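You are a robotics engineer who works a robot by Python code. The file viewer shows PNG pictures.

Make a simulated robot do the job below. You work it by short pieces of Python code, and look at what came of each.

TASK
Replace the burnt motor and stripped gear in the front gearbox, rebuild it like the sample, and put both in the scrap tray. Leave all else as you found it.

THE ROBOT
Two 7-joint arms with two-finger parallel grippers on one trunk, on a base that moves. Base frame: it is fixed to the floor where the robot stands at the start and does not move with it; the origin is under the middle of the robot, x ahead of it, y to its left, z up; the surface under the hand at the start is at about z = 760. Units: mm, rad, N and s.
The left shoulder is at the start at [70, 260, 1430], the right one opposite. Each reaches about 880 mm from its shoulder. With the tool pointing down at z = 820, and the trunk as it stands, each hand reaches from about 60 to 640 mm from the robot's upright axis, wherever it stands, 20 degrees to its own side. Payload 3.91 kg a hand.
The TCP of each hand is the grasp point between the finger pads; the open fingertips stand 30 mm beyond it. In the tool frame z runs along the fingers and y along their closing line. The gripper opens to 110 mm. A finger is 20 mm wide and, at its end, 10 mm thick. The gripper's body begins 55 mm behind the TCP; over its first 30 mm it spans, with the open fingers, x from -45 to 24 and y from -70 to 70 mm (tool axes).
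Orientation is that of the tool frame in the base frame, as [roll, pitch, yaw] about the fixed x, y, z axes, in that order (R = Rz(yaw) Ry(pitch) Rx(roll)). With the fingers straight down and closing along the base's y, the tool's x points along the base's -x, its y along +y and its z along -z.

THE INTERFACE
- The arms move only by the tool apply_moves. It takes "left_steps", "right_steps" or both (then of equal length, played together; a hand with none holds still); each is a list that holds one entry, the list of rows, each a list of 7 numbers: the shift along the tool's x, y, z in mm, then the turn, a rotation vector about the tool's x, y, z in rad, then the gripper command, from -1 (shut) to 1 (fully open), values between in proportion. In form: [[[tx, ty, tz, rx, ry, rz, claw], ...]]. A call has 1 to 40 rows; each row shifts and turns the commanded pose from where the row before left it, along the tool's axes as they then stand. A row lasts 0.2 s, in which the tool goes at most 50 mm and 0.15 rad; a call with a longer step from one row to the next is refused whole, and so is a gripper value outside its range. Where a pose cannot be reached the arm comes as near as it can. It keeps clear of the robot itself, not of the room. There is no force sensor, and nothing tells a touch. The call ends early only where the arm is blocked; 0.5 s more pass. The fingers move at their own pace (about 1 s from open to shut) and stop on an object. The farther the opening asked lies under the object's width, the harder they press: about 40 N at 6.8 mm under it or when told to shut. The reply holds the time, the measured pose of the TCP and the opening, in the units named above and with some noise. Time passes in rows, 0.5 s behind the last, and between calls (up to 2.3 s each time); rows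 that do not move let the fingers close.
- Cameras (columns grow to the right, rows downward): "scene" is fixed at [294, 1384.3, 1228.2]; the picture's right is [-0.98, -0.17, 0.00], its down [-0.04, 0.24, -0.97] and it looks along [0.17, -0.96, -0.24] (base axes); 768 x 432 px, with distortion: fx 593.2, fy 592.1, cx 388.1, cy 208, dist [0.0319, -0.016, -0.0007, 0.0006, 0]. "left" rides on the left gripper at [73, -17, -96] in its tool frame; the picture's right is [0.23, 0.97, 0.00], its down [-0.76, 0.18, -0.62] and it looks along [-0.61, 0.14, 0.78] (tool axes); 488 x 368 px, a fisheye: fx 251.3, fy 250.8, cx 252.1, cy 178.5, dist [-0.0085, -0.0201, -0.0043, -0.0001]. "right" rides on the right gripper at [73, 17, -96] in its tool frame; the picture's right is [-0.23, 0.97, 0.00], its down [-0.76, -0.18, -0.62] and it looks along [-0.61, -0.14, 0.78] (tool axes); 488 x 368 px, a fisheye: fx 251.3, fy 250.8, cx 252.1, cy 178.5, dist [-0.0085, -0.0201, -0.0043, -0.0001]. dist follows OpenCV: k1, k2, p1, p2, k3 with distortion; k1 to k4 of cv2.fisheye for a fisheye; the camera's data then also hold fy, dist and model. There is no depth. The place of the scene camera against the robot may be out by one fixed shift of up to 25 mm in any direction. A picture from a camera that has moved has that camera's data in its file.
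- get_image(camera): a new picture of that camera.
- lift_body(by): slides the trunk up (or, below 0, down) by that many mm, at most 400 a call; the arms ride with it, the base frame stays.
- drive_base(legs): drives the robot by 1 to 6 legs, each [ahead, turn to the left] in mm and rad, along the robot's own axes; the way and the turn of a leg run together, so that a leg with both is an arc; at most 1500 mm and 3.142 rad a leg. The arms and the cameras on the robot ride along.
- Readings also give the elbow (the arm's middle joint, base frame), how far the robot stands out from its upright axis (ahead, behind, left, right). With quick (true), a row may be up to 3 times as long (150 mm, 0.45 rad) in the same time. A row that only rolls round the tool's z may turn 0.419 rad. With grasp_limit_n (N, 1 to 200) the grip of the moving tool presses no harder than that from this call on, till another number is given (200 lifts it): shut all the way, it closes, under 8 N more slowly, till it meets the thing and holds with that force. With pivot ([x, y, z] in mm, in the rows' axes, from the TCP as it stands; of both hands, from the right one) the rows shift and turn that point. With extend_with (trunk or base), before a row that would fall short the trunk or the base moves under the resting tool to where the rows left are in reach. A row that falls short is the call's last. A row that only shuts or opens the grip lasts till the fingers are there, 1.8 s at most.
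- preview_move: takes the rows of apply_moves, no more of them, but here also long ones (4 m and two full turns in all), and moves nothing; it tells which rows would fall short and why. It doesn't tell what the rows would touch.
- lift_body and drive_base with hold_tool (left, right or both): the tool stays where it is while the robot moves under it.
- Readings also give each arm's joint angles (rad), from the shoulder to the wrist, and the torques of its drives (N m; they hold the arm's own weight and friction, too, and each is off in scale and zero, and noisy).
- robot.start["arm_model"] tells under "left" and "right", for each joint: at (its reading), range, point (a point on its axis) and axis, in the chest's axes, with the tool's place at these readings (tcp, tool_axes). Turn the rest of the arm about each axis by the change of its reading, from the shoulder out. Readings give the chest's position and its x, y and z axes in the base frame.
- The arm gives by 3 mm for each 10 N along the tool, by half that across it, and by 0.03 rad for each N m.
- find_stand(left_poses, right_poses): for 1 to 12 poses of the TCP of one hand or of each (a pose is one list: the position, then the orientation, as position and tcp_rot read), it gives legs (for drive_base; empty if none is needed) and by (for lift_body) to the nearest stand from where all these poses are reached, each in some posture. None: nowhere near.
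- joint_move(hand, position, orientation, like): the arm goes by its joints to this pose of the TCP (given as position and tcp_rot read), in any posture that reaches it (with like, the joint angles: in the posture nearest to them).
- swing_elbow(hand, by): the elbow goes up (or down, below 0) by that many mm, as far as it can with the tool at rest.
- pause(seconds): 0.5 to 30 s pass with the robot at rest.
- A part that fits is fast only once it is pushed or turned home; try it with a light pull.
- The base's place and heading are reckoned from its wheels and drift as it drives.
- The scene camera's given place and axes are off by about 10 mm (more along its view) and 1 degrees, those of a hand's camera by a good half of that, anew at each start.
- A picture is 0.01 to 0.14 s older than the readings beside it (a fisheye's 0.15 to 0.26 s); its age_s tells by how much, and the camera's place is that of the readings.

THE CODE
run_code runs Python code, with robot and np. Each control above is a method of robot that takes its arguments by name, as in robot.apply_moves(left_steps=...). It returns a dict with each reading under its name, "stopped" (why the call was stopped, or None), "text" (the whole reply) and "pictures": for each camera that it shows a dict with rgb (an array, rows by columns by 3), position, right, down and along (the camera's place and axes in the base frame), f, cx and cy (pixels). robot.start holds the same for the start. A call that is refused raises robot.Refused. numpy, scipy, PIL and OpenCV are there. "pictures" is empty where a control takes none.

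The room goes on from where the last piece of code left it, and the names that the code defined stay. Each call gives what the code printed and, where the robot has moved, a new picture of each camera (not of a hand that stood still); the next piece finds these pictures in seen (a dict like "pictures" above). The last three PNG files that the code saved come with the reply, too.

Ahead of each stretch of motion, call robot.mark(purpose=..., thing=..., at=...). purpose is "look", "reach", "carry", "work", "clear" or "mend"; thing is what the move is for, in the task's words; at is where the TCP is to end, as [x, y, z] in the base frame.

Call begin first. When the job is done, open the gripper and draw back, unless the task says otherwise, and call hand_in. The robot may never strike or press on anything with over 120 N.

Request:
begin()

```text
The code runs in /workdir/runs/start0.
time: 0.0
left_position: [510.1, 136.2, 910.2]
left_tcp_rot: [3.141, 0.0, 3.141]
left_grip_width: 109.9
left_joint angles: [0.304, -0.084, -0.265, 1.419, 0.003, -1.733, 0.274]
left_joint torques: [15.78, -4.16, 0.36, 9.77, 0.14, -0.04, 0.06]
left_elbow: [212.8, 220.8, 1080.3]
right_position: [589.5, -229.9, 981.6]
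right_tcp_rot: [3.14, 0.0, 3.14]
right_grip_width: 110.2
right_joint angles: [0.527, -0.063, 0.086, 1.316, -0.353, -1.855, 0.297]
right_joint torques: [19.36, -0.13, -0.12, 7.11, -0.25, 0.18, -0.2]
right_elbow: [287.3, -237.0, 1120.8]
trunk travel left (down, up): [-940.0, 0.0]
robot x, y, heading: [-0.5, 1.6, -0.002]
stands out: [637.0, 284.0, 323.0, 323.0]
chest position: [0.5, -0.8, 1430.6]
chest axes: [[1.0, 0.0, -0.0002], [0.0, 1.0, 0.0], [0.0002, 0.0, 1.0]]
at 0 s; pictures: scene, right, left
```

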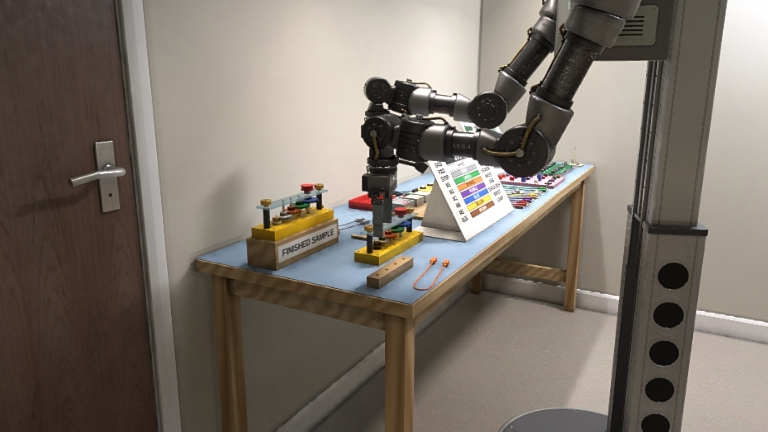

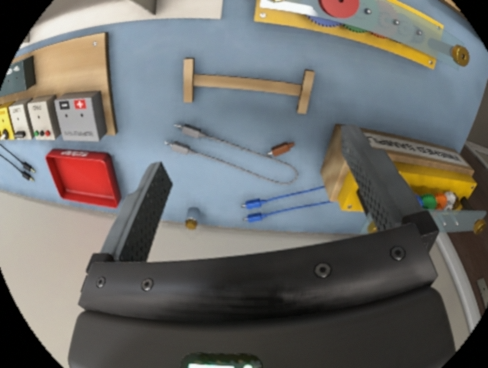

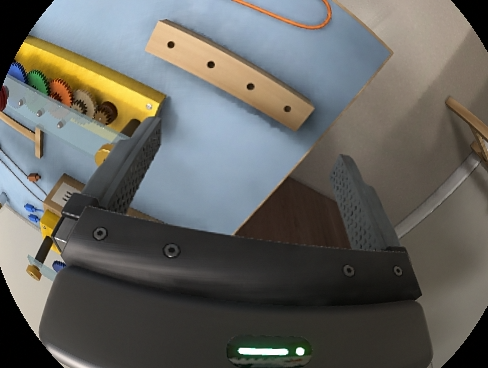

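```python
from PIL import Image
import cv2, os
print(robot.start.keys())
P=robot.start['pictures']
for k,v in P.items():
    print(k,{a:(b if a!='rgb' else b.shape) for a,b in v.items()})
print(robot.start['arm_model'])
s=robot.get_image(camera='scene')
print(s['text'])
im=s['pictures']['scene']['rgb']
Image.fromarray(im).crop((220,120,620,330)).resize((1600,840),Image.LANCZOS).save('a.png')
Image.fromarray(P['right']['rgb']).resize((1464,1104),Image.LANCZOS).save('b.png')
Image.fromarray(P['left']['rgb']).resize((1464,1104),Image.LANCZOS).save('c.png')
```

```text
dict_keys(['stopped', 'text', 'time', 'left_position', 'left_tcp_rot', 'left_grip_width', 'left_joint angles', 'left_joint torques', 'left_elbow', 'right_position', 'right_tcp_rot', 'right_grip_width', 'right_joint angles', 'right_joint torques', 'right_elbow', 'trunk travel left (down, up)', 'robot x, y, heading', 'stands out', 'chest position', 'chest axes', 'pictures', 'arm_model'])
scene {'position': array([ 294. , 1384.3, 1228.2]), 'right': array([-0.985 , -0.1724,  0.    ]), 'down': array([-0.0416,  0.2374, -0.9705]), 'along': array([ 0.1673, -0.956 , -0.241 ]), 'f': 593.2, 'cx': 388.1, 'cy': 208.0, 'fy': 592.1, 'dist': array([ 0.0319, -0.016 , -0.0007,  0.0006,  0.    ]), 'model': 'radial', 'age_s': 0.056, 'rgb': (432, 768, 3)}
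right {'position': array([ 517. , -214.2, 1077.2]), 'right': array([0.226 , 0.9741, 0.0014]), 'down': array([ 0.7619, -0.1776,  0.6229]), 'along': array([ 0.6071, -0.1398, -0.7823]), 'f': 251.3, 'cx': 252.1, 'cy': 178.5, 'fy': 250.8, 'dist': array([-0.0085, -0.0201, -0.0043, -0.0001]), 'model': 'fisheye', 'age_s': 0.245, 'rgb': (368, 488, 3)}
left {'position': array([ 435.9,  118.7, 1003.1]), 'right': array([-0.2286,  0.9736, -0.0013]), 'down': array([0.7613, 0.1795, 0.623 ]), 'along': array([ 0.6067,  0.1414, -0.7823]), 'f': 251.3, 'cx': 252.1, 'cy': 178.5, 'fy': 250.8, 'dist': array([-0.0085, -0.0201, -0.0043, -0.0001]), 'model': 'fisheye', 'age_s': 0.184, 'rgb': (368, 488, 3)}
{'left': {'at': [0.30316, -0.08412, -0.26477, 1.4193, 0.00419, -1.73346, 0.27332], 'range': [[-1.15192, 2.96706], [-0.40143, 2.56563], [-2.56563, 2.56563], [0.03491, 2.51327], [-1.46608, 1.46608], [-2.00713, 2.00713], [-3.00197, 3.00197]], 'point': [[69.8, 187.8, 0.1], [69.8, 260.2, 0.1], [103.6, 250.7, -107.9], [210.7, 220.3, -350.2], [435.8, 156.2, -343.2], [509.5, 135.5, -330.6], [509.5, 135.5, -385.6]], 'axis': [[0.0, -1.0, 0.0], [0.9544, 0.0, 0.2987], [-0.2976, 0.0841, 0.951], [-0.274, -0.9617, -0.0008], [-0.1561, 0.0437, 0.9868], [-0.27, -0.9629, -0.0001], [-0.0002, 0.0, 1.0]], 'slides': [False, False, False, False, False, False, False], 'tcp': [509.5, 135.5, -520.6], 'tool_axes': [[-1.0, 0.0001, -0.0002], [0.0001, 1.0, 0.0], [0.0002, 0.0, -1.0]]}, 'right': {'at': [0.52639, -0.06266, 0.08604, 1.3165, -0.35343, -1.85494, 0.29723], 'range': [[-1.15192, 2.96706], [-0.40143, 2.56563], [-2.56563, 2.56563], [0.03491, 2.51327], [-1.46608, 1.46608], [-2.00713, 2.00713], [-3.00197, 3.00197]], 'point': [[69.8, -187.7, 0.1], [69.8, -260.1, 0.1], [126.7, -253.0, -97.9], [286.3, -239.1, -311.0], [518.0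, -252.1, -279.8], [589.2, -230.3, -258.0], [589.2, -230.3, -313.0]], 'axis': [[0.0, -1.0, 0.0], [-0.8646, 0.0, -0.5025], [0.5016, 0.0627, -0.8629], [-0.043, -0.9943, -0.0972], [0.268, 0.0822, -0.9599], [0.2928, -0.9562, -0.0002], [0.0001, 0.0002, -1.0]], 'slides': [False, False, False, False, False, False, False], 'tcp': [589.2, -230.3, -448.0], 'tool_axes': [[-1.0, 0.0001, -0.0001], [0.0001, 1.0, 0.0002], [0.0001, 0.0002, -1.0]]}}
taken
at 0 s; pictures: a.png, b.png, c.png
```

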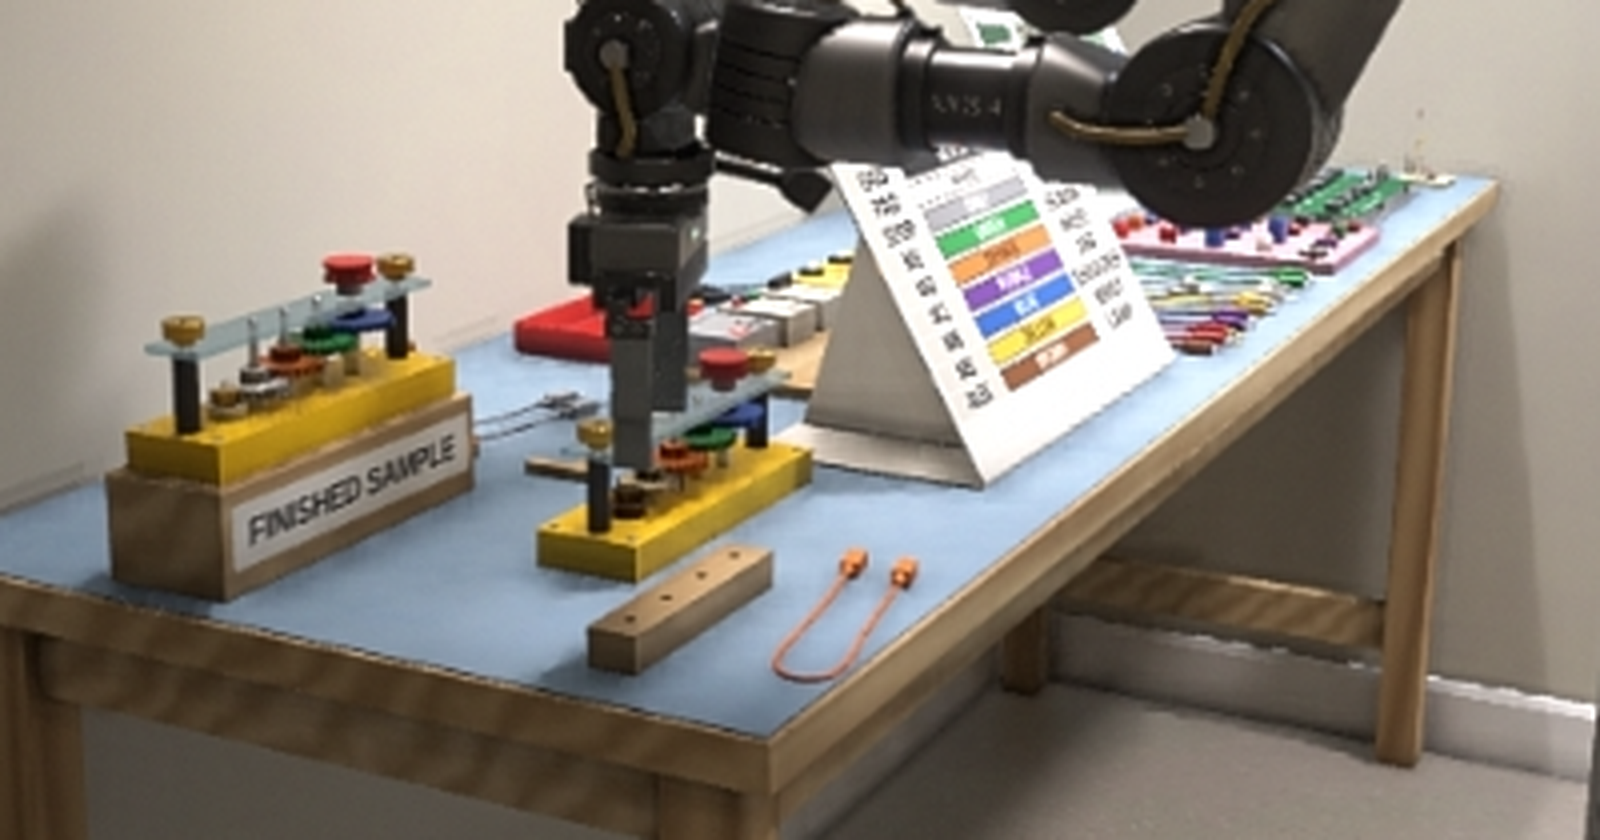

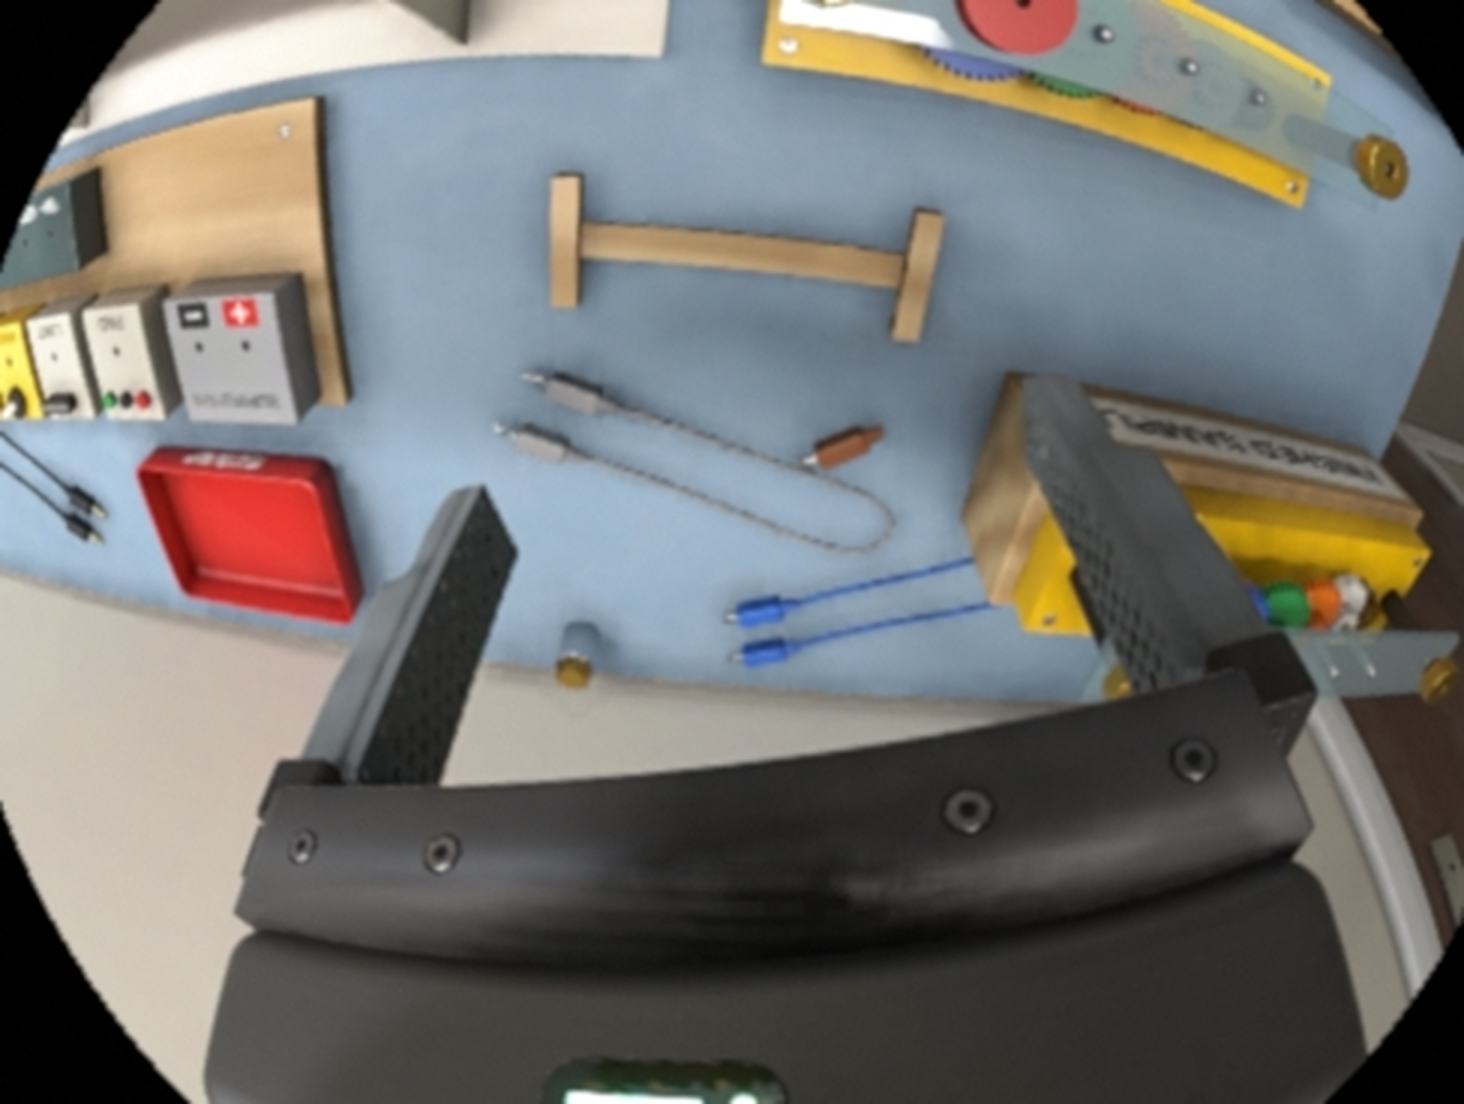

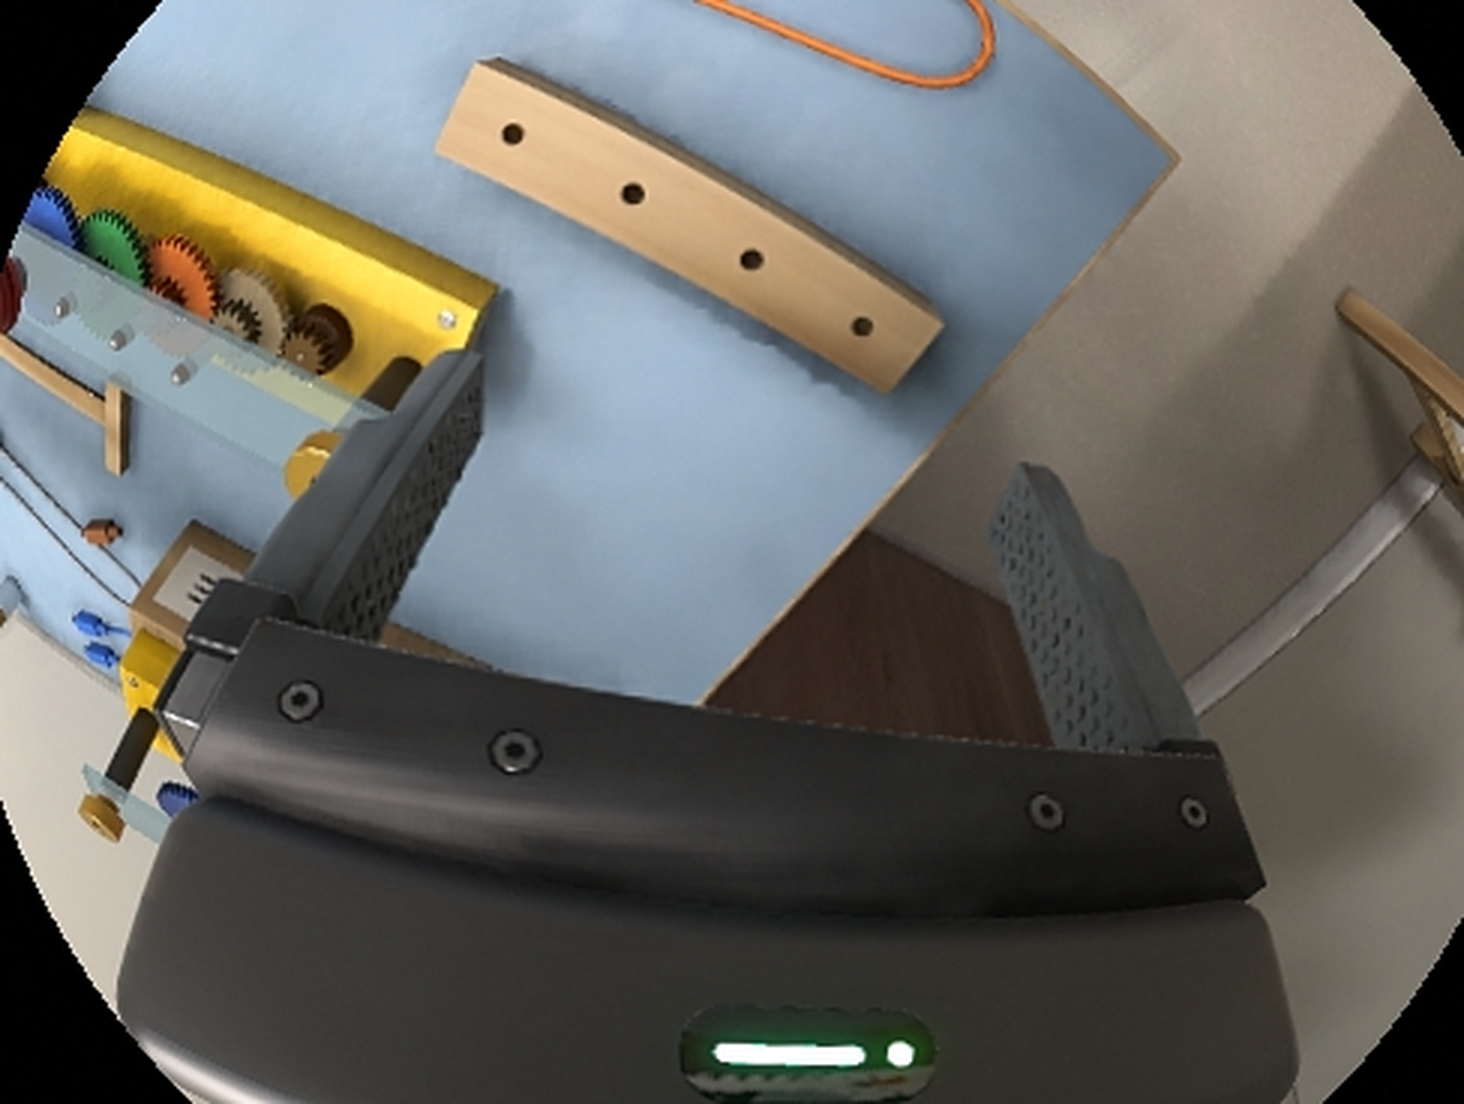

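```python
from scipy.spatial.transform import Rotation as Rot
from PIL import ImageDraw
def proj(c,X):
    X=np.asarray(X,float); d=X-np.asarray(c['position'])
    x=d@c['right']; y=d@c['down']; z=d@c['along']
    k=c['dist']
    if c['model']=='fisheye':
        r=np.hypot(x,y); th=np.arctan2(r,z)
        td=th*(1+k[0]*th**2+k[1]*th**4+k[2]*th**6+k[3]*th**8)
        s=td/np.maximum(r,1e-9); u=x*s; v=y*s
        bad=th>1.45
    else:
        a=x/z;b=y/z;r2=a*a+b*b
        g=1+k[0]*r2+k[1]*r2*r2+k[4]*r2**3
        u=a*g+2*k[2]*a*b+k[3]*(r2+2*a*a); v=b*g+k[2]*(r2+2*b*b)+2*k[3]*a*b
        bad=(z<=0)|(r2>1.5)
    U=c['f']*u+c['cx']; V=c['fy']*v+c['cy']
    return np.stack([np.where(bad,-1e4,U),np.where(bad,-1e4,V)],-1)
def ray(c,u,v):
    K=np.array([[c['f'],0,c['cx']],[0,c['fy'],c['cy']],[0,0,1]])
    if c['model']=='fisheye':
        a=(u-c['cx'])/c['f']; b=(v-c['cy'])/c['fy']; td=np.hypot(a,b); th=td;k=c['dist']
        for i in range(30):
            th=td/(1+k[0]*th**2+k[1]*th**4+k[2]*th**6+k[3]*th**8)
        s=np.sin(th)/max(td,1e-9); d=np.array([a*s,b*s,np.cos(th)])
    else:
        p=cv2.undistortPoints(np.array([[[u,v]]],float),K,np.array(c['dist']))[0,0]; d=np.array([p[0],p[1],1])
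    w=d[0]*c['right']+d[1]*c['down']+d[2]*c['along']
    return np.asarray(c['position'],float),w/np.linalg.norm(w)
def onz(c,u,v,z):
    o,w=ray(c,u,v); return o+w*(z-o[2])/w[2]
def tri(obs):
    A=np.zeros((3,3));b=np.zeros(3);R=[]
    for c,u,v in obs:
        o,w=ray(c,u,v);M=np.eye(3)-np.outer(w,w);A+=M;b+=M@o;R.append((o,M))
    X=np.linalg.solve(A,b)
    return X,[round(float(np.linalg.norm(M@(X-o))),2) for o,M in R]
def top(c,x0,x1,y0,y1,z,s=2,grid=50):
    # up = +x, left = +y
    xs=x1-(np.arange(int((x1-x0)*s))+.5)/s; ys=y1-(np.arange(int((y1-y0)*s))+.5)/s
    X,Y=np.meshgrid(xs,ys,indexing='ij')
    uv=proj(c,np.stack([X,Y,np.full_like(X,z)],-1)).astype(np.float32)
    im=Image.fromarray(cv2.remap(c['rgb'],uv[...,0],uv[...,1],cv2.INTER_CUBIC))
    d=ImageDraw.Draw(im)
    if grid:
        for x in np.arange(np.ceil(x0/grid)*grid,x1,grid):
            d.text((2,(x1-x)*s-5),str(int(x)),fill=(255,0,255))
            for y in np.arange(np.ceil(y0/grid)*grid,y1,grid):
                px,py=(y1-y)*s,(x1-x)*s
                d.line([px-3,py,px+3,py],fill=(255,0,255));d.line([px,py-3,px,py+3],fill=(255,0,255))
        for y in np.arange(np.ceil(y0/grid)*grid,y1,grid):
            d.text(((y1-y)*s-8,2),str(int(y)),fill=(255,0,255))
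    return im
def crop(c,box,s,name=None,ticks=10):
    rgb=c['rgb'] if isinstance(c,dict) else c
    im=Image.fromarray(rgb).crop(box); im=im.resize((int(im.width*s),int(im.height*s)),Image.BICUBIC)
    d=ImageDraw.Draw(im)
    if ticks:
        for u in range(-(-box[0]//ticks)*ticks,box[2],ticks):
            px=(u-box[0]+.5)*s; d.line([px,0,px,6],fill=(255,0,255)); d.text((px-8,7),str(u),fill=(255,0,255))
        for v in range(-(-box[1]//ticks)*ticks,box[3],ticks):
            py=(v-box[1]+.5)*s; d.line([0,py,6,py],fill=(255,0,255)); d.text((8,py-5),str(v),fill=(255,0,255))
    if name: im.save(name)
    return im
def avg(cam,n=6):
    L=[robot.get_image(camera=cam)['pictures'][cam] for i in range(n)]
    c=dict(L[-1]); c['rgb']=np.mean([l['rgb'].astype(float) for l in L],0).round().astype(np.uint8)
    for k in ['position','right','down','along']:
        c[k]=np.mean([l[k] for l in L],0)
    return c
S0=avg('scene',10);R0=avg('right',10);L0=avg('left',10)
top(R0,300,1100,-700,300,760,1.4).save('a.png')
top(L0,300,1100,-700,300,760,1.4).save('b.png')
crop(S0,(230,160,450,310),7,'c.png')
```

```text
at 0 s; pictures: a.png, b.png, c.png
```

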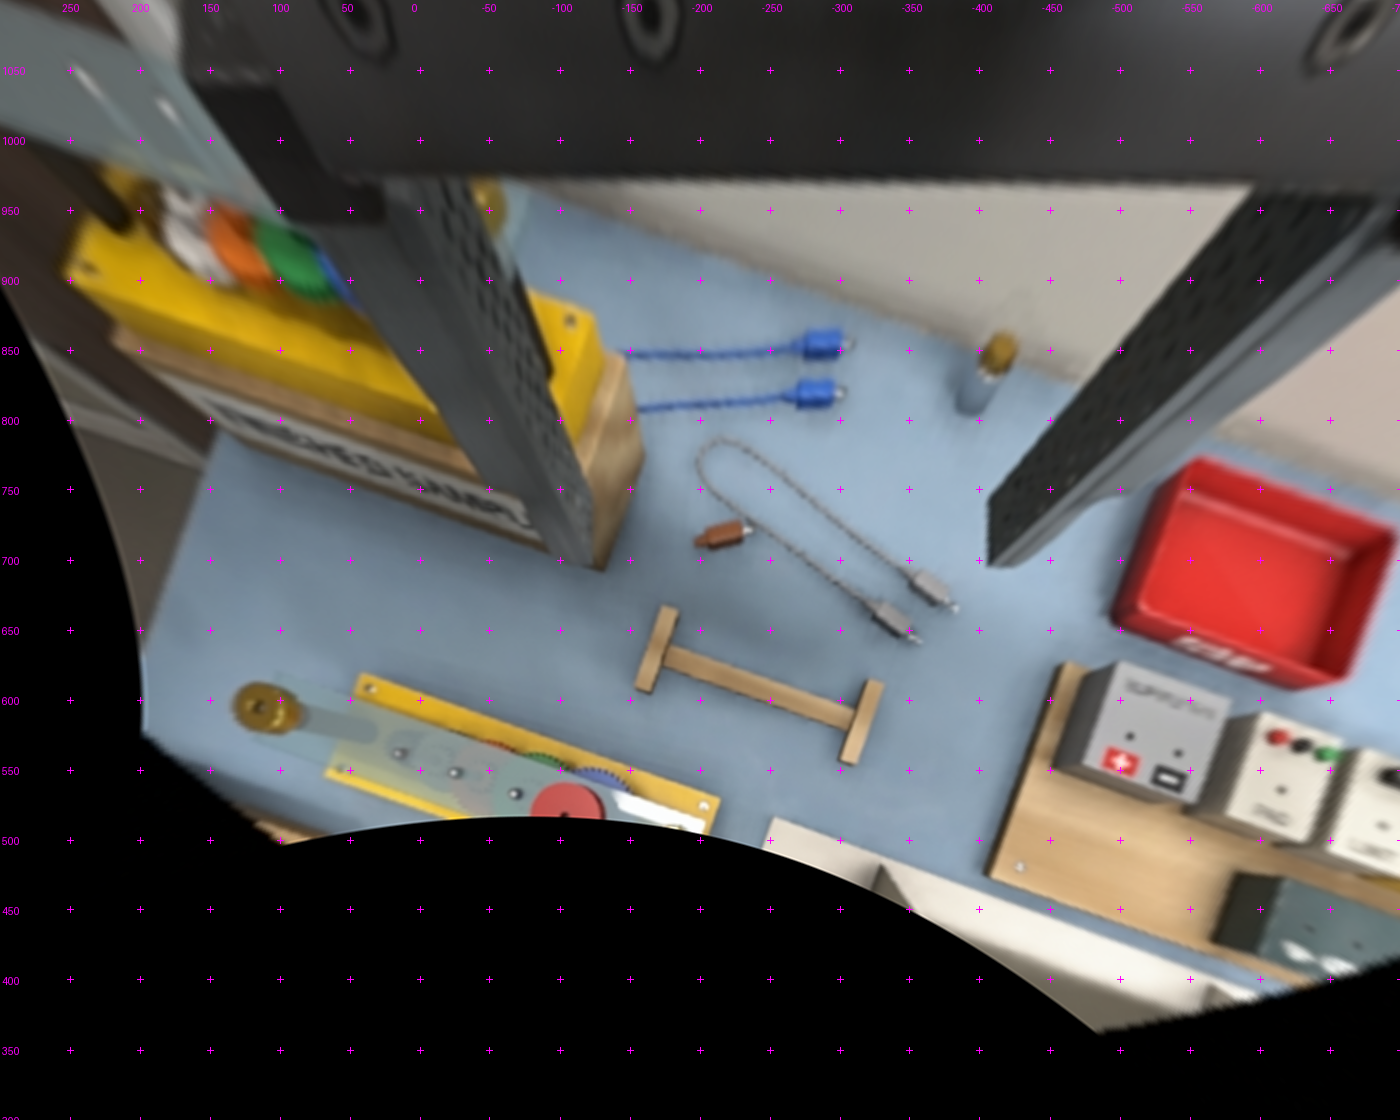

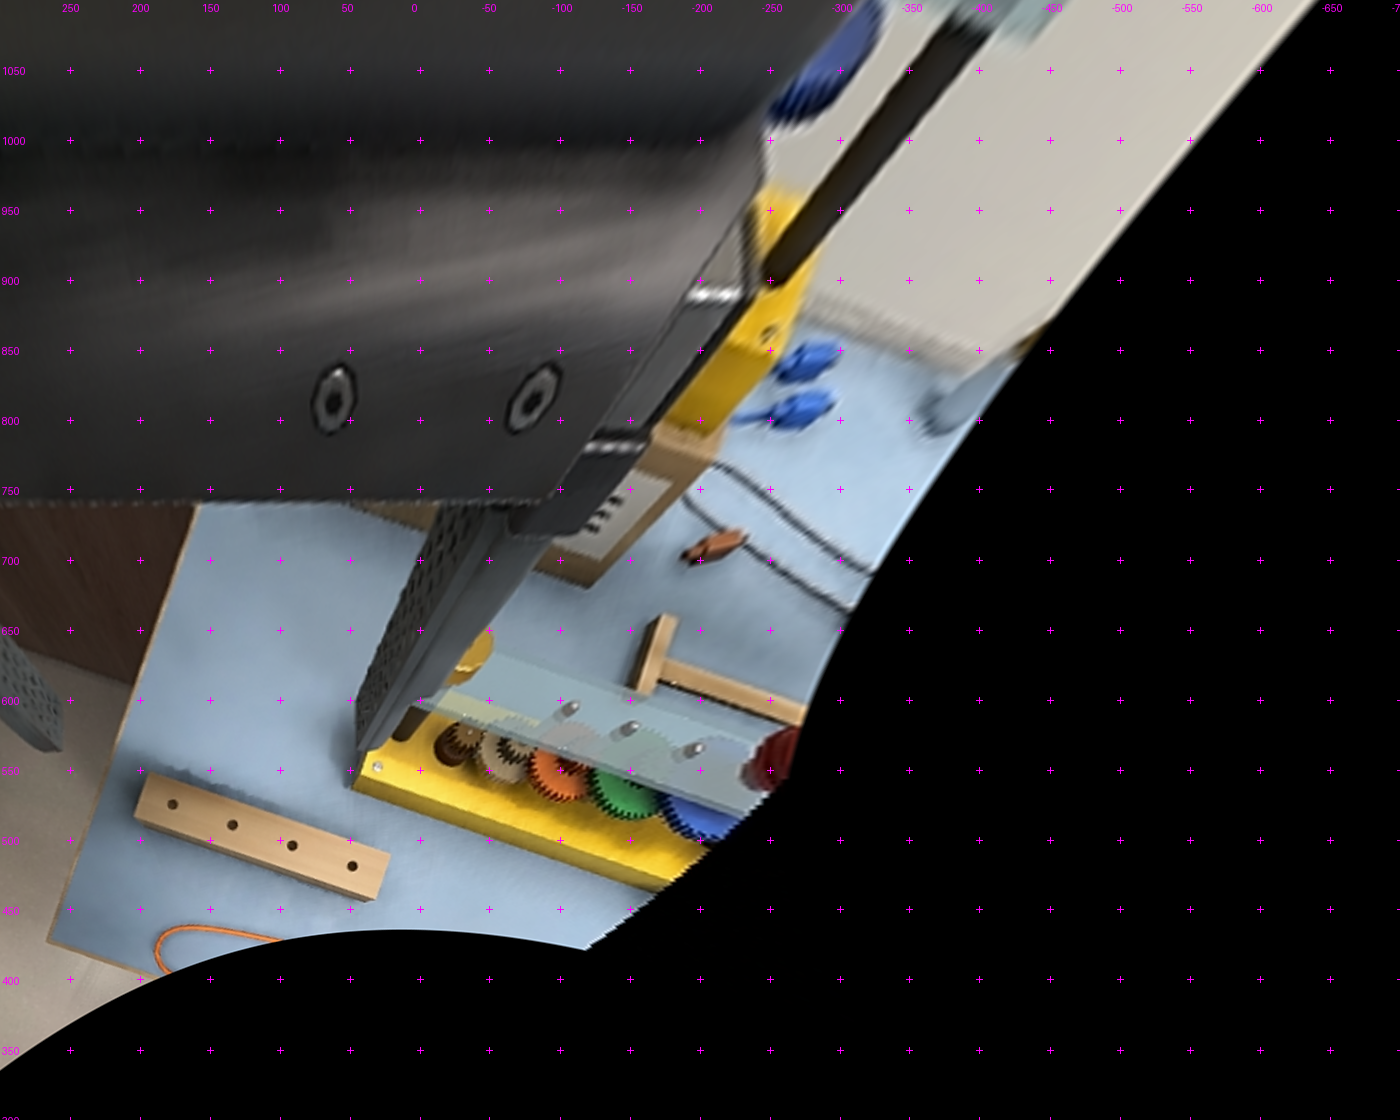

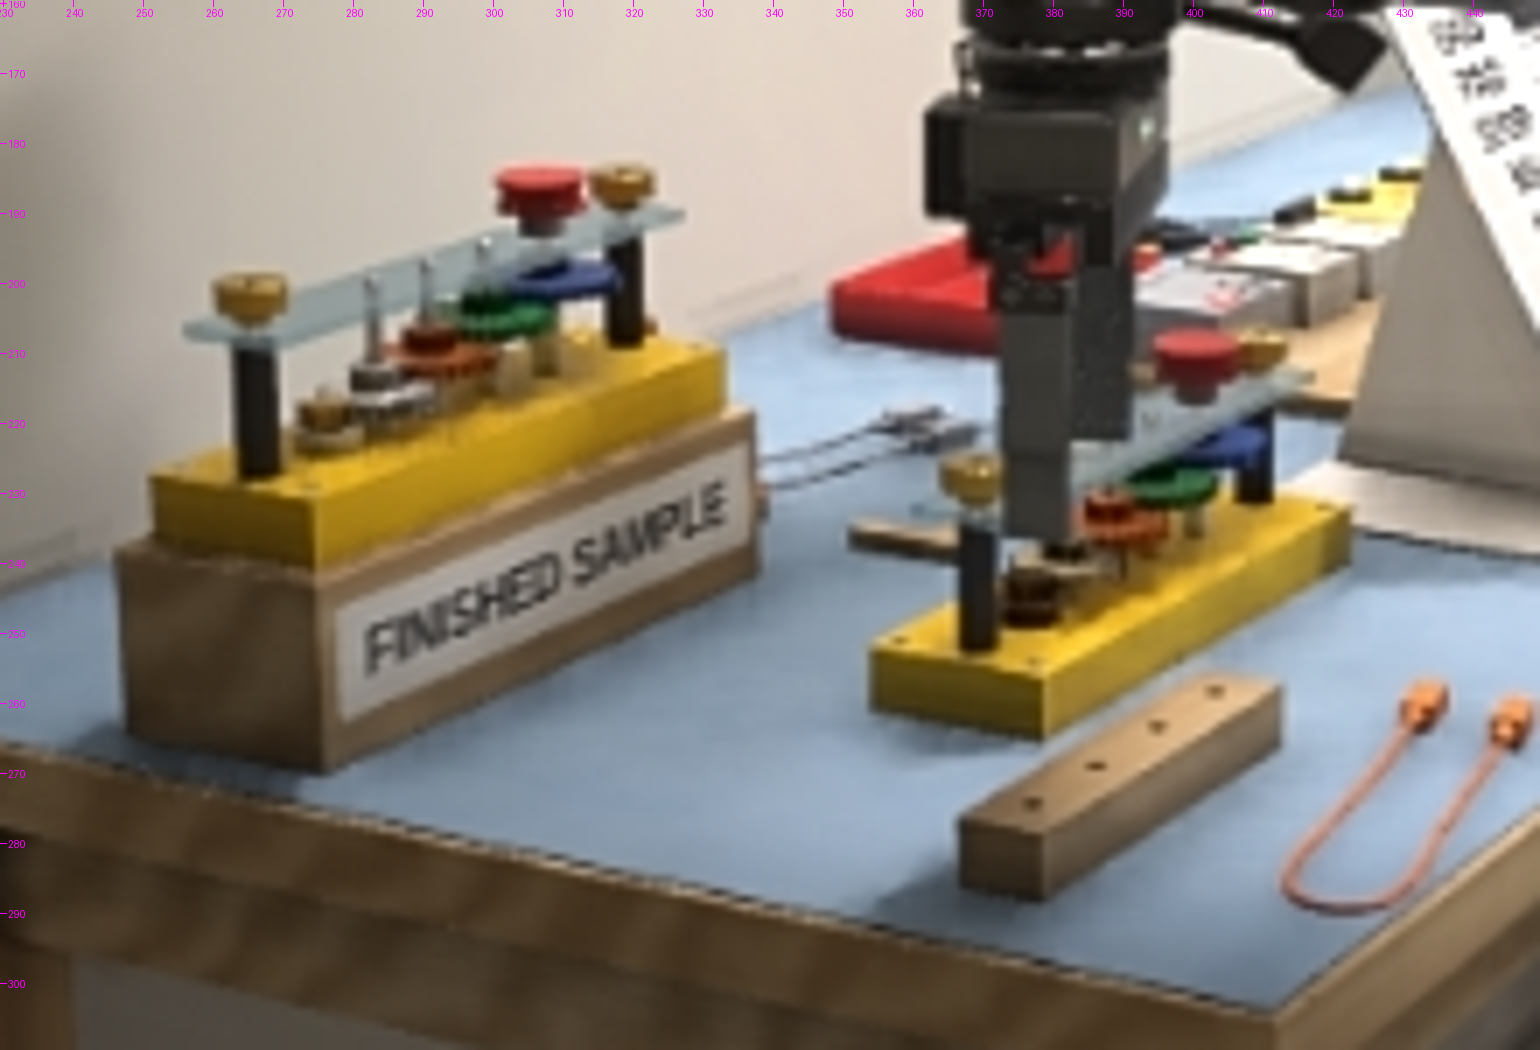

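```python
crop(S0,(420,110,610,250),8,'a.png')
crop(R0,(300,100,488,260),8,'b.png')
crop(L0,(0,40,170,200),8,'c.png')
```

```text
at 0 s; pictures: a.png, b.png, c.png
```

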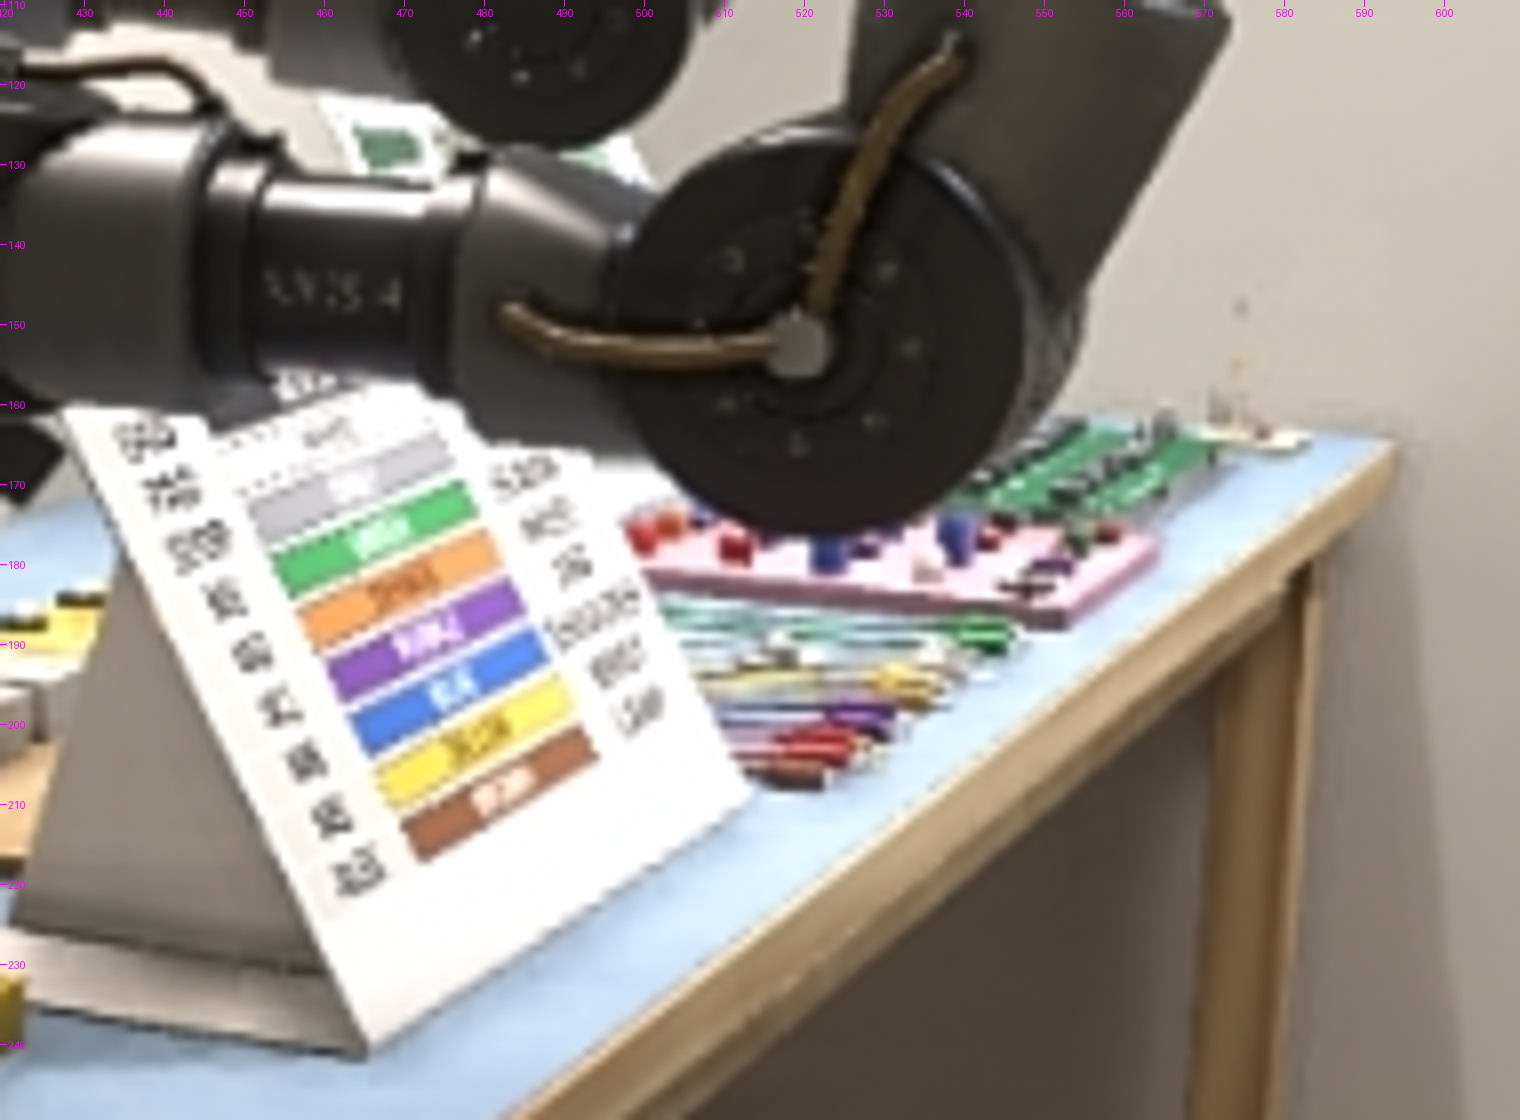

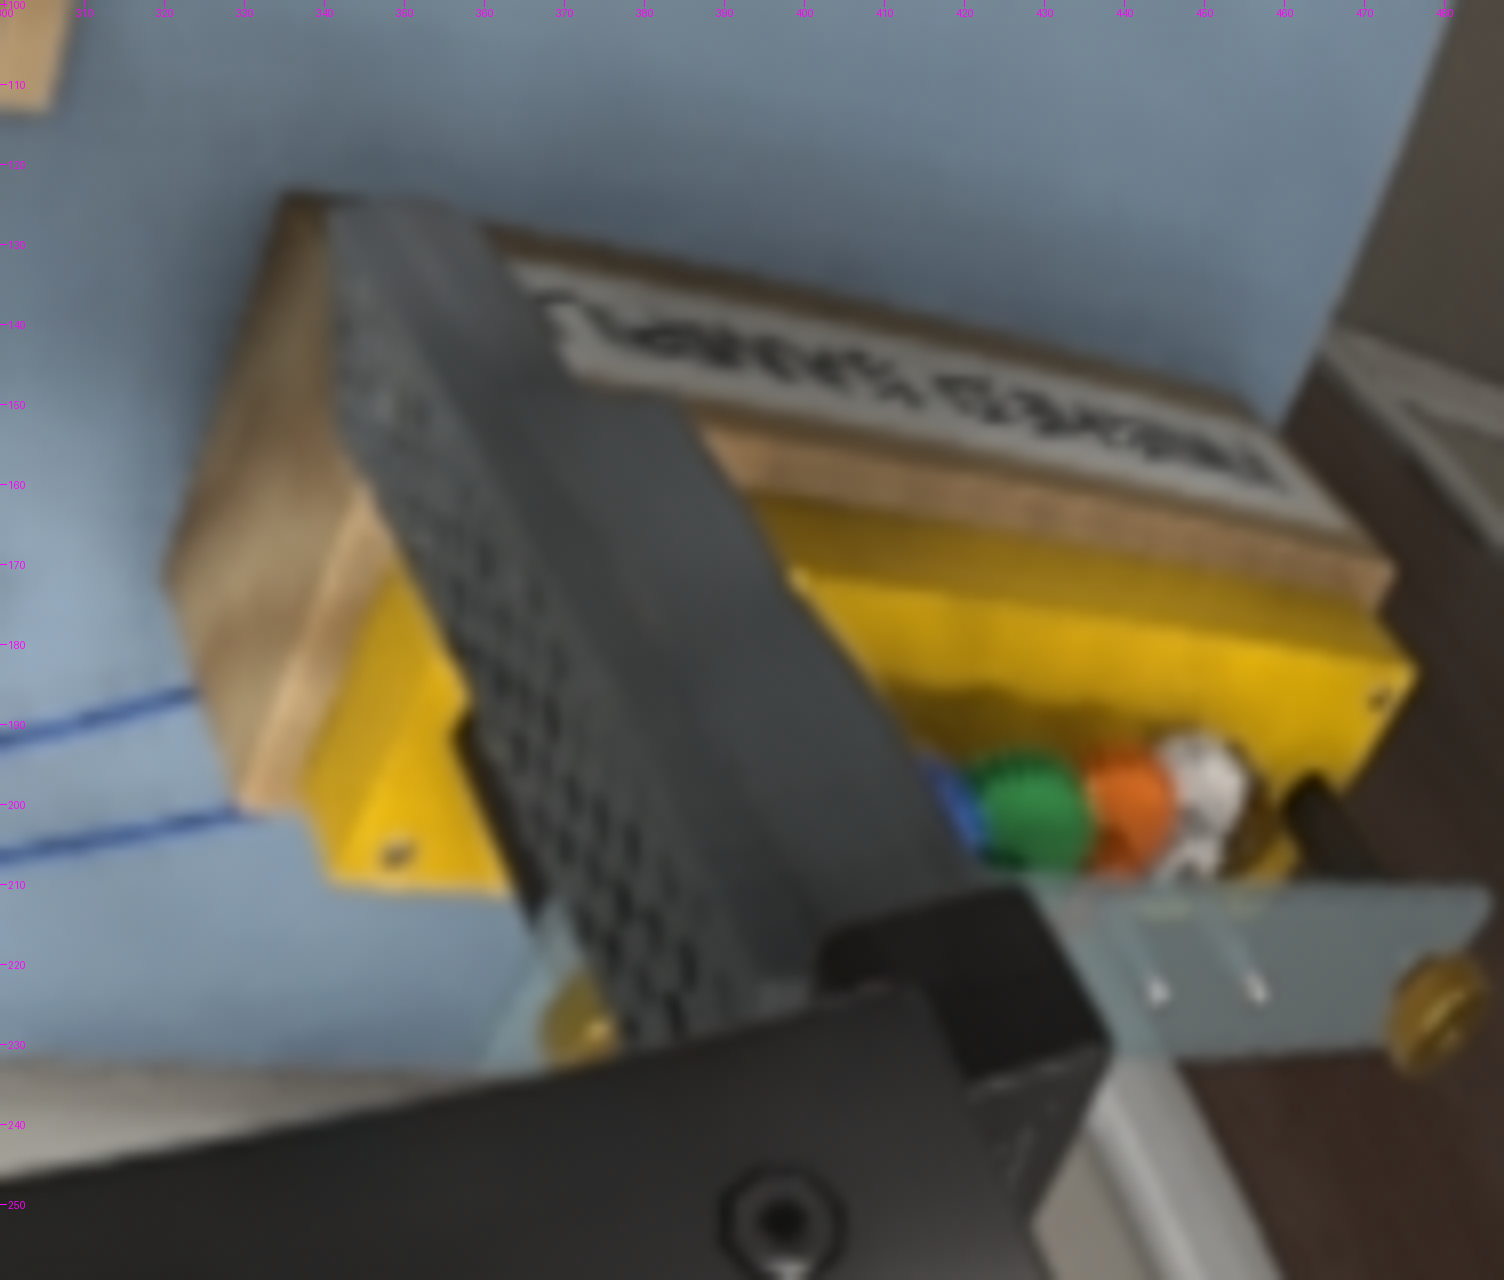

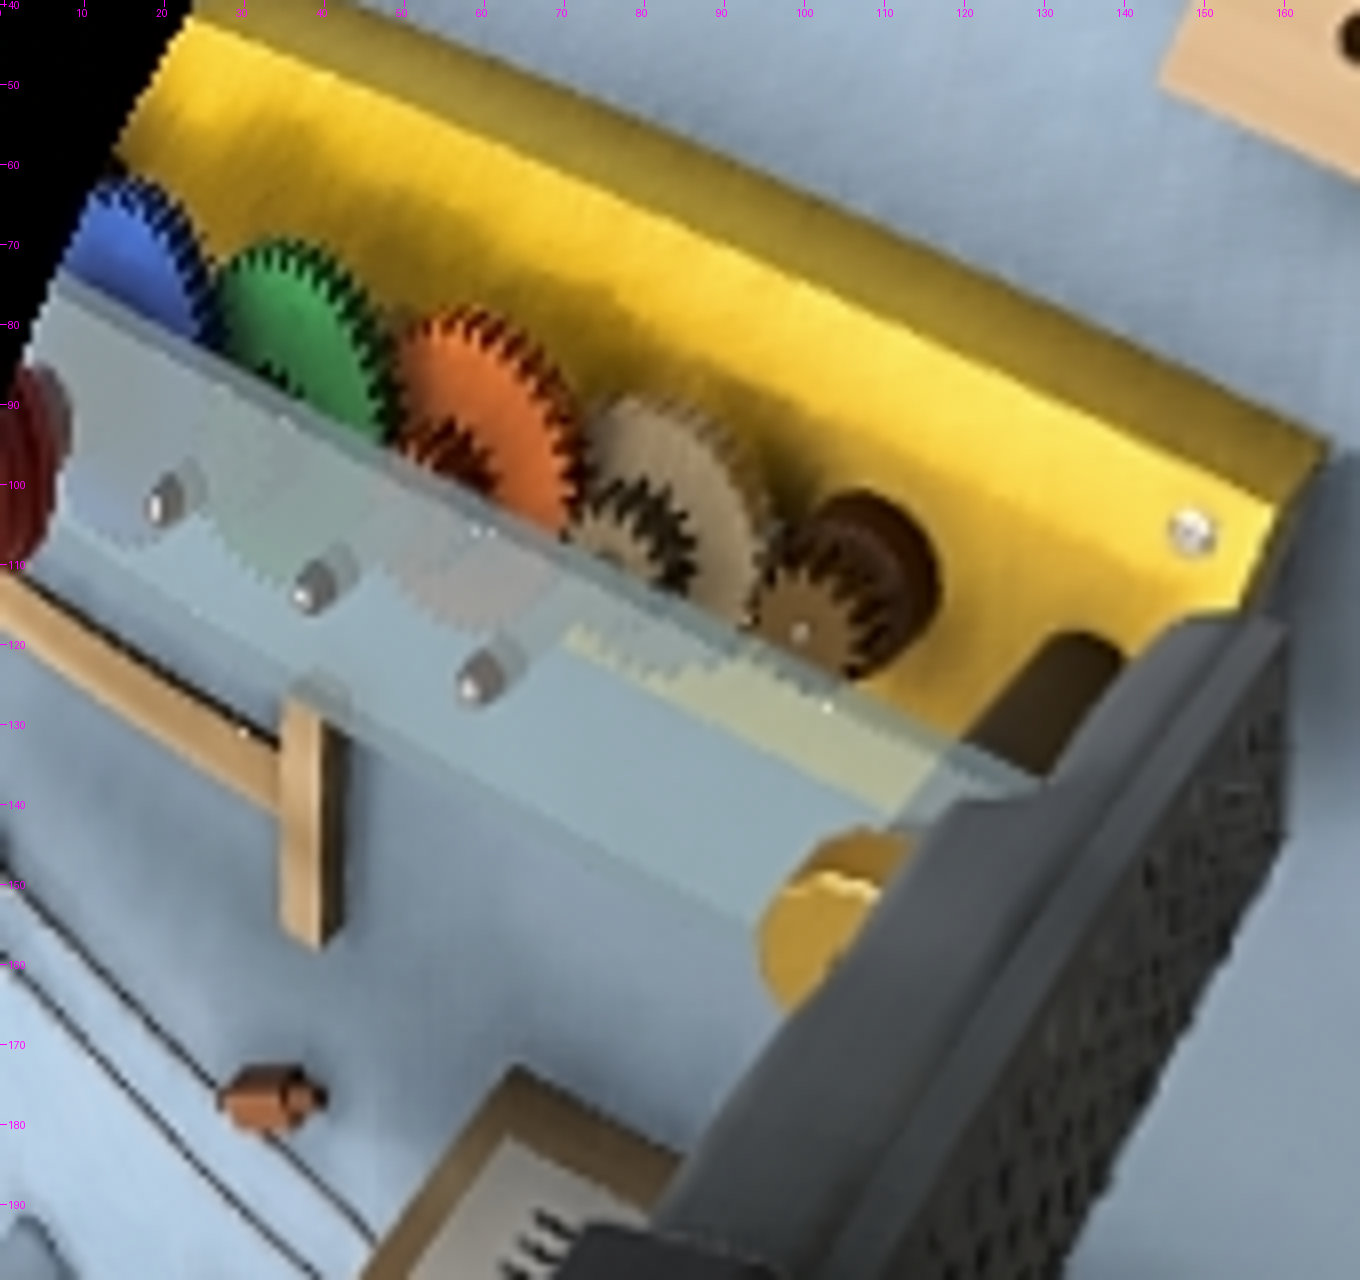

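```python
np.set_printoptions(precision=1,suppress=True)
for n,(u,v) in dict(far_white=(576,164.5),corner_far=(593.5,164.5),corner_near=(412,305),pink=(553,185),chartFL=(465.5,241),chartFR=(513.5,208.5),leftback=(195,259)).items():
    print(n,onz(S0,u,v,760))
print('corner L',onz(L0,392.5,52.5,760))
S1=avg('scene',30)
crop(S1,(540,135,600,180),24,'a.png',5)
top(S1,-400,1100,-1700,400,760,0.75,100).save('b.png')
crop(R0,(240,0,488,90),6,'c.png')
```

```text
far_white [  -92.8 -1445.8   760. ]
corner_far [ -171.8 -1458.7   760. ]
corner_near [435.5 302.4 760. ]
pink [  54.5 -946.7  760. ]
chartFL [ 352.  -147.3  760. ]
chartFR [ 215.4 -536.5  760. ]
leftback [991.8 114.9 760. ]
corner L [427.7 266.3 760. ]
at 0 s; pictures: a.png, b.png, c.png
```

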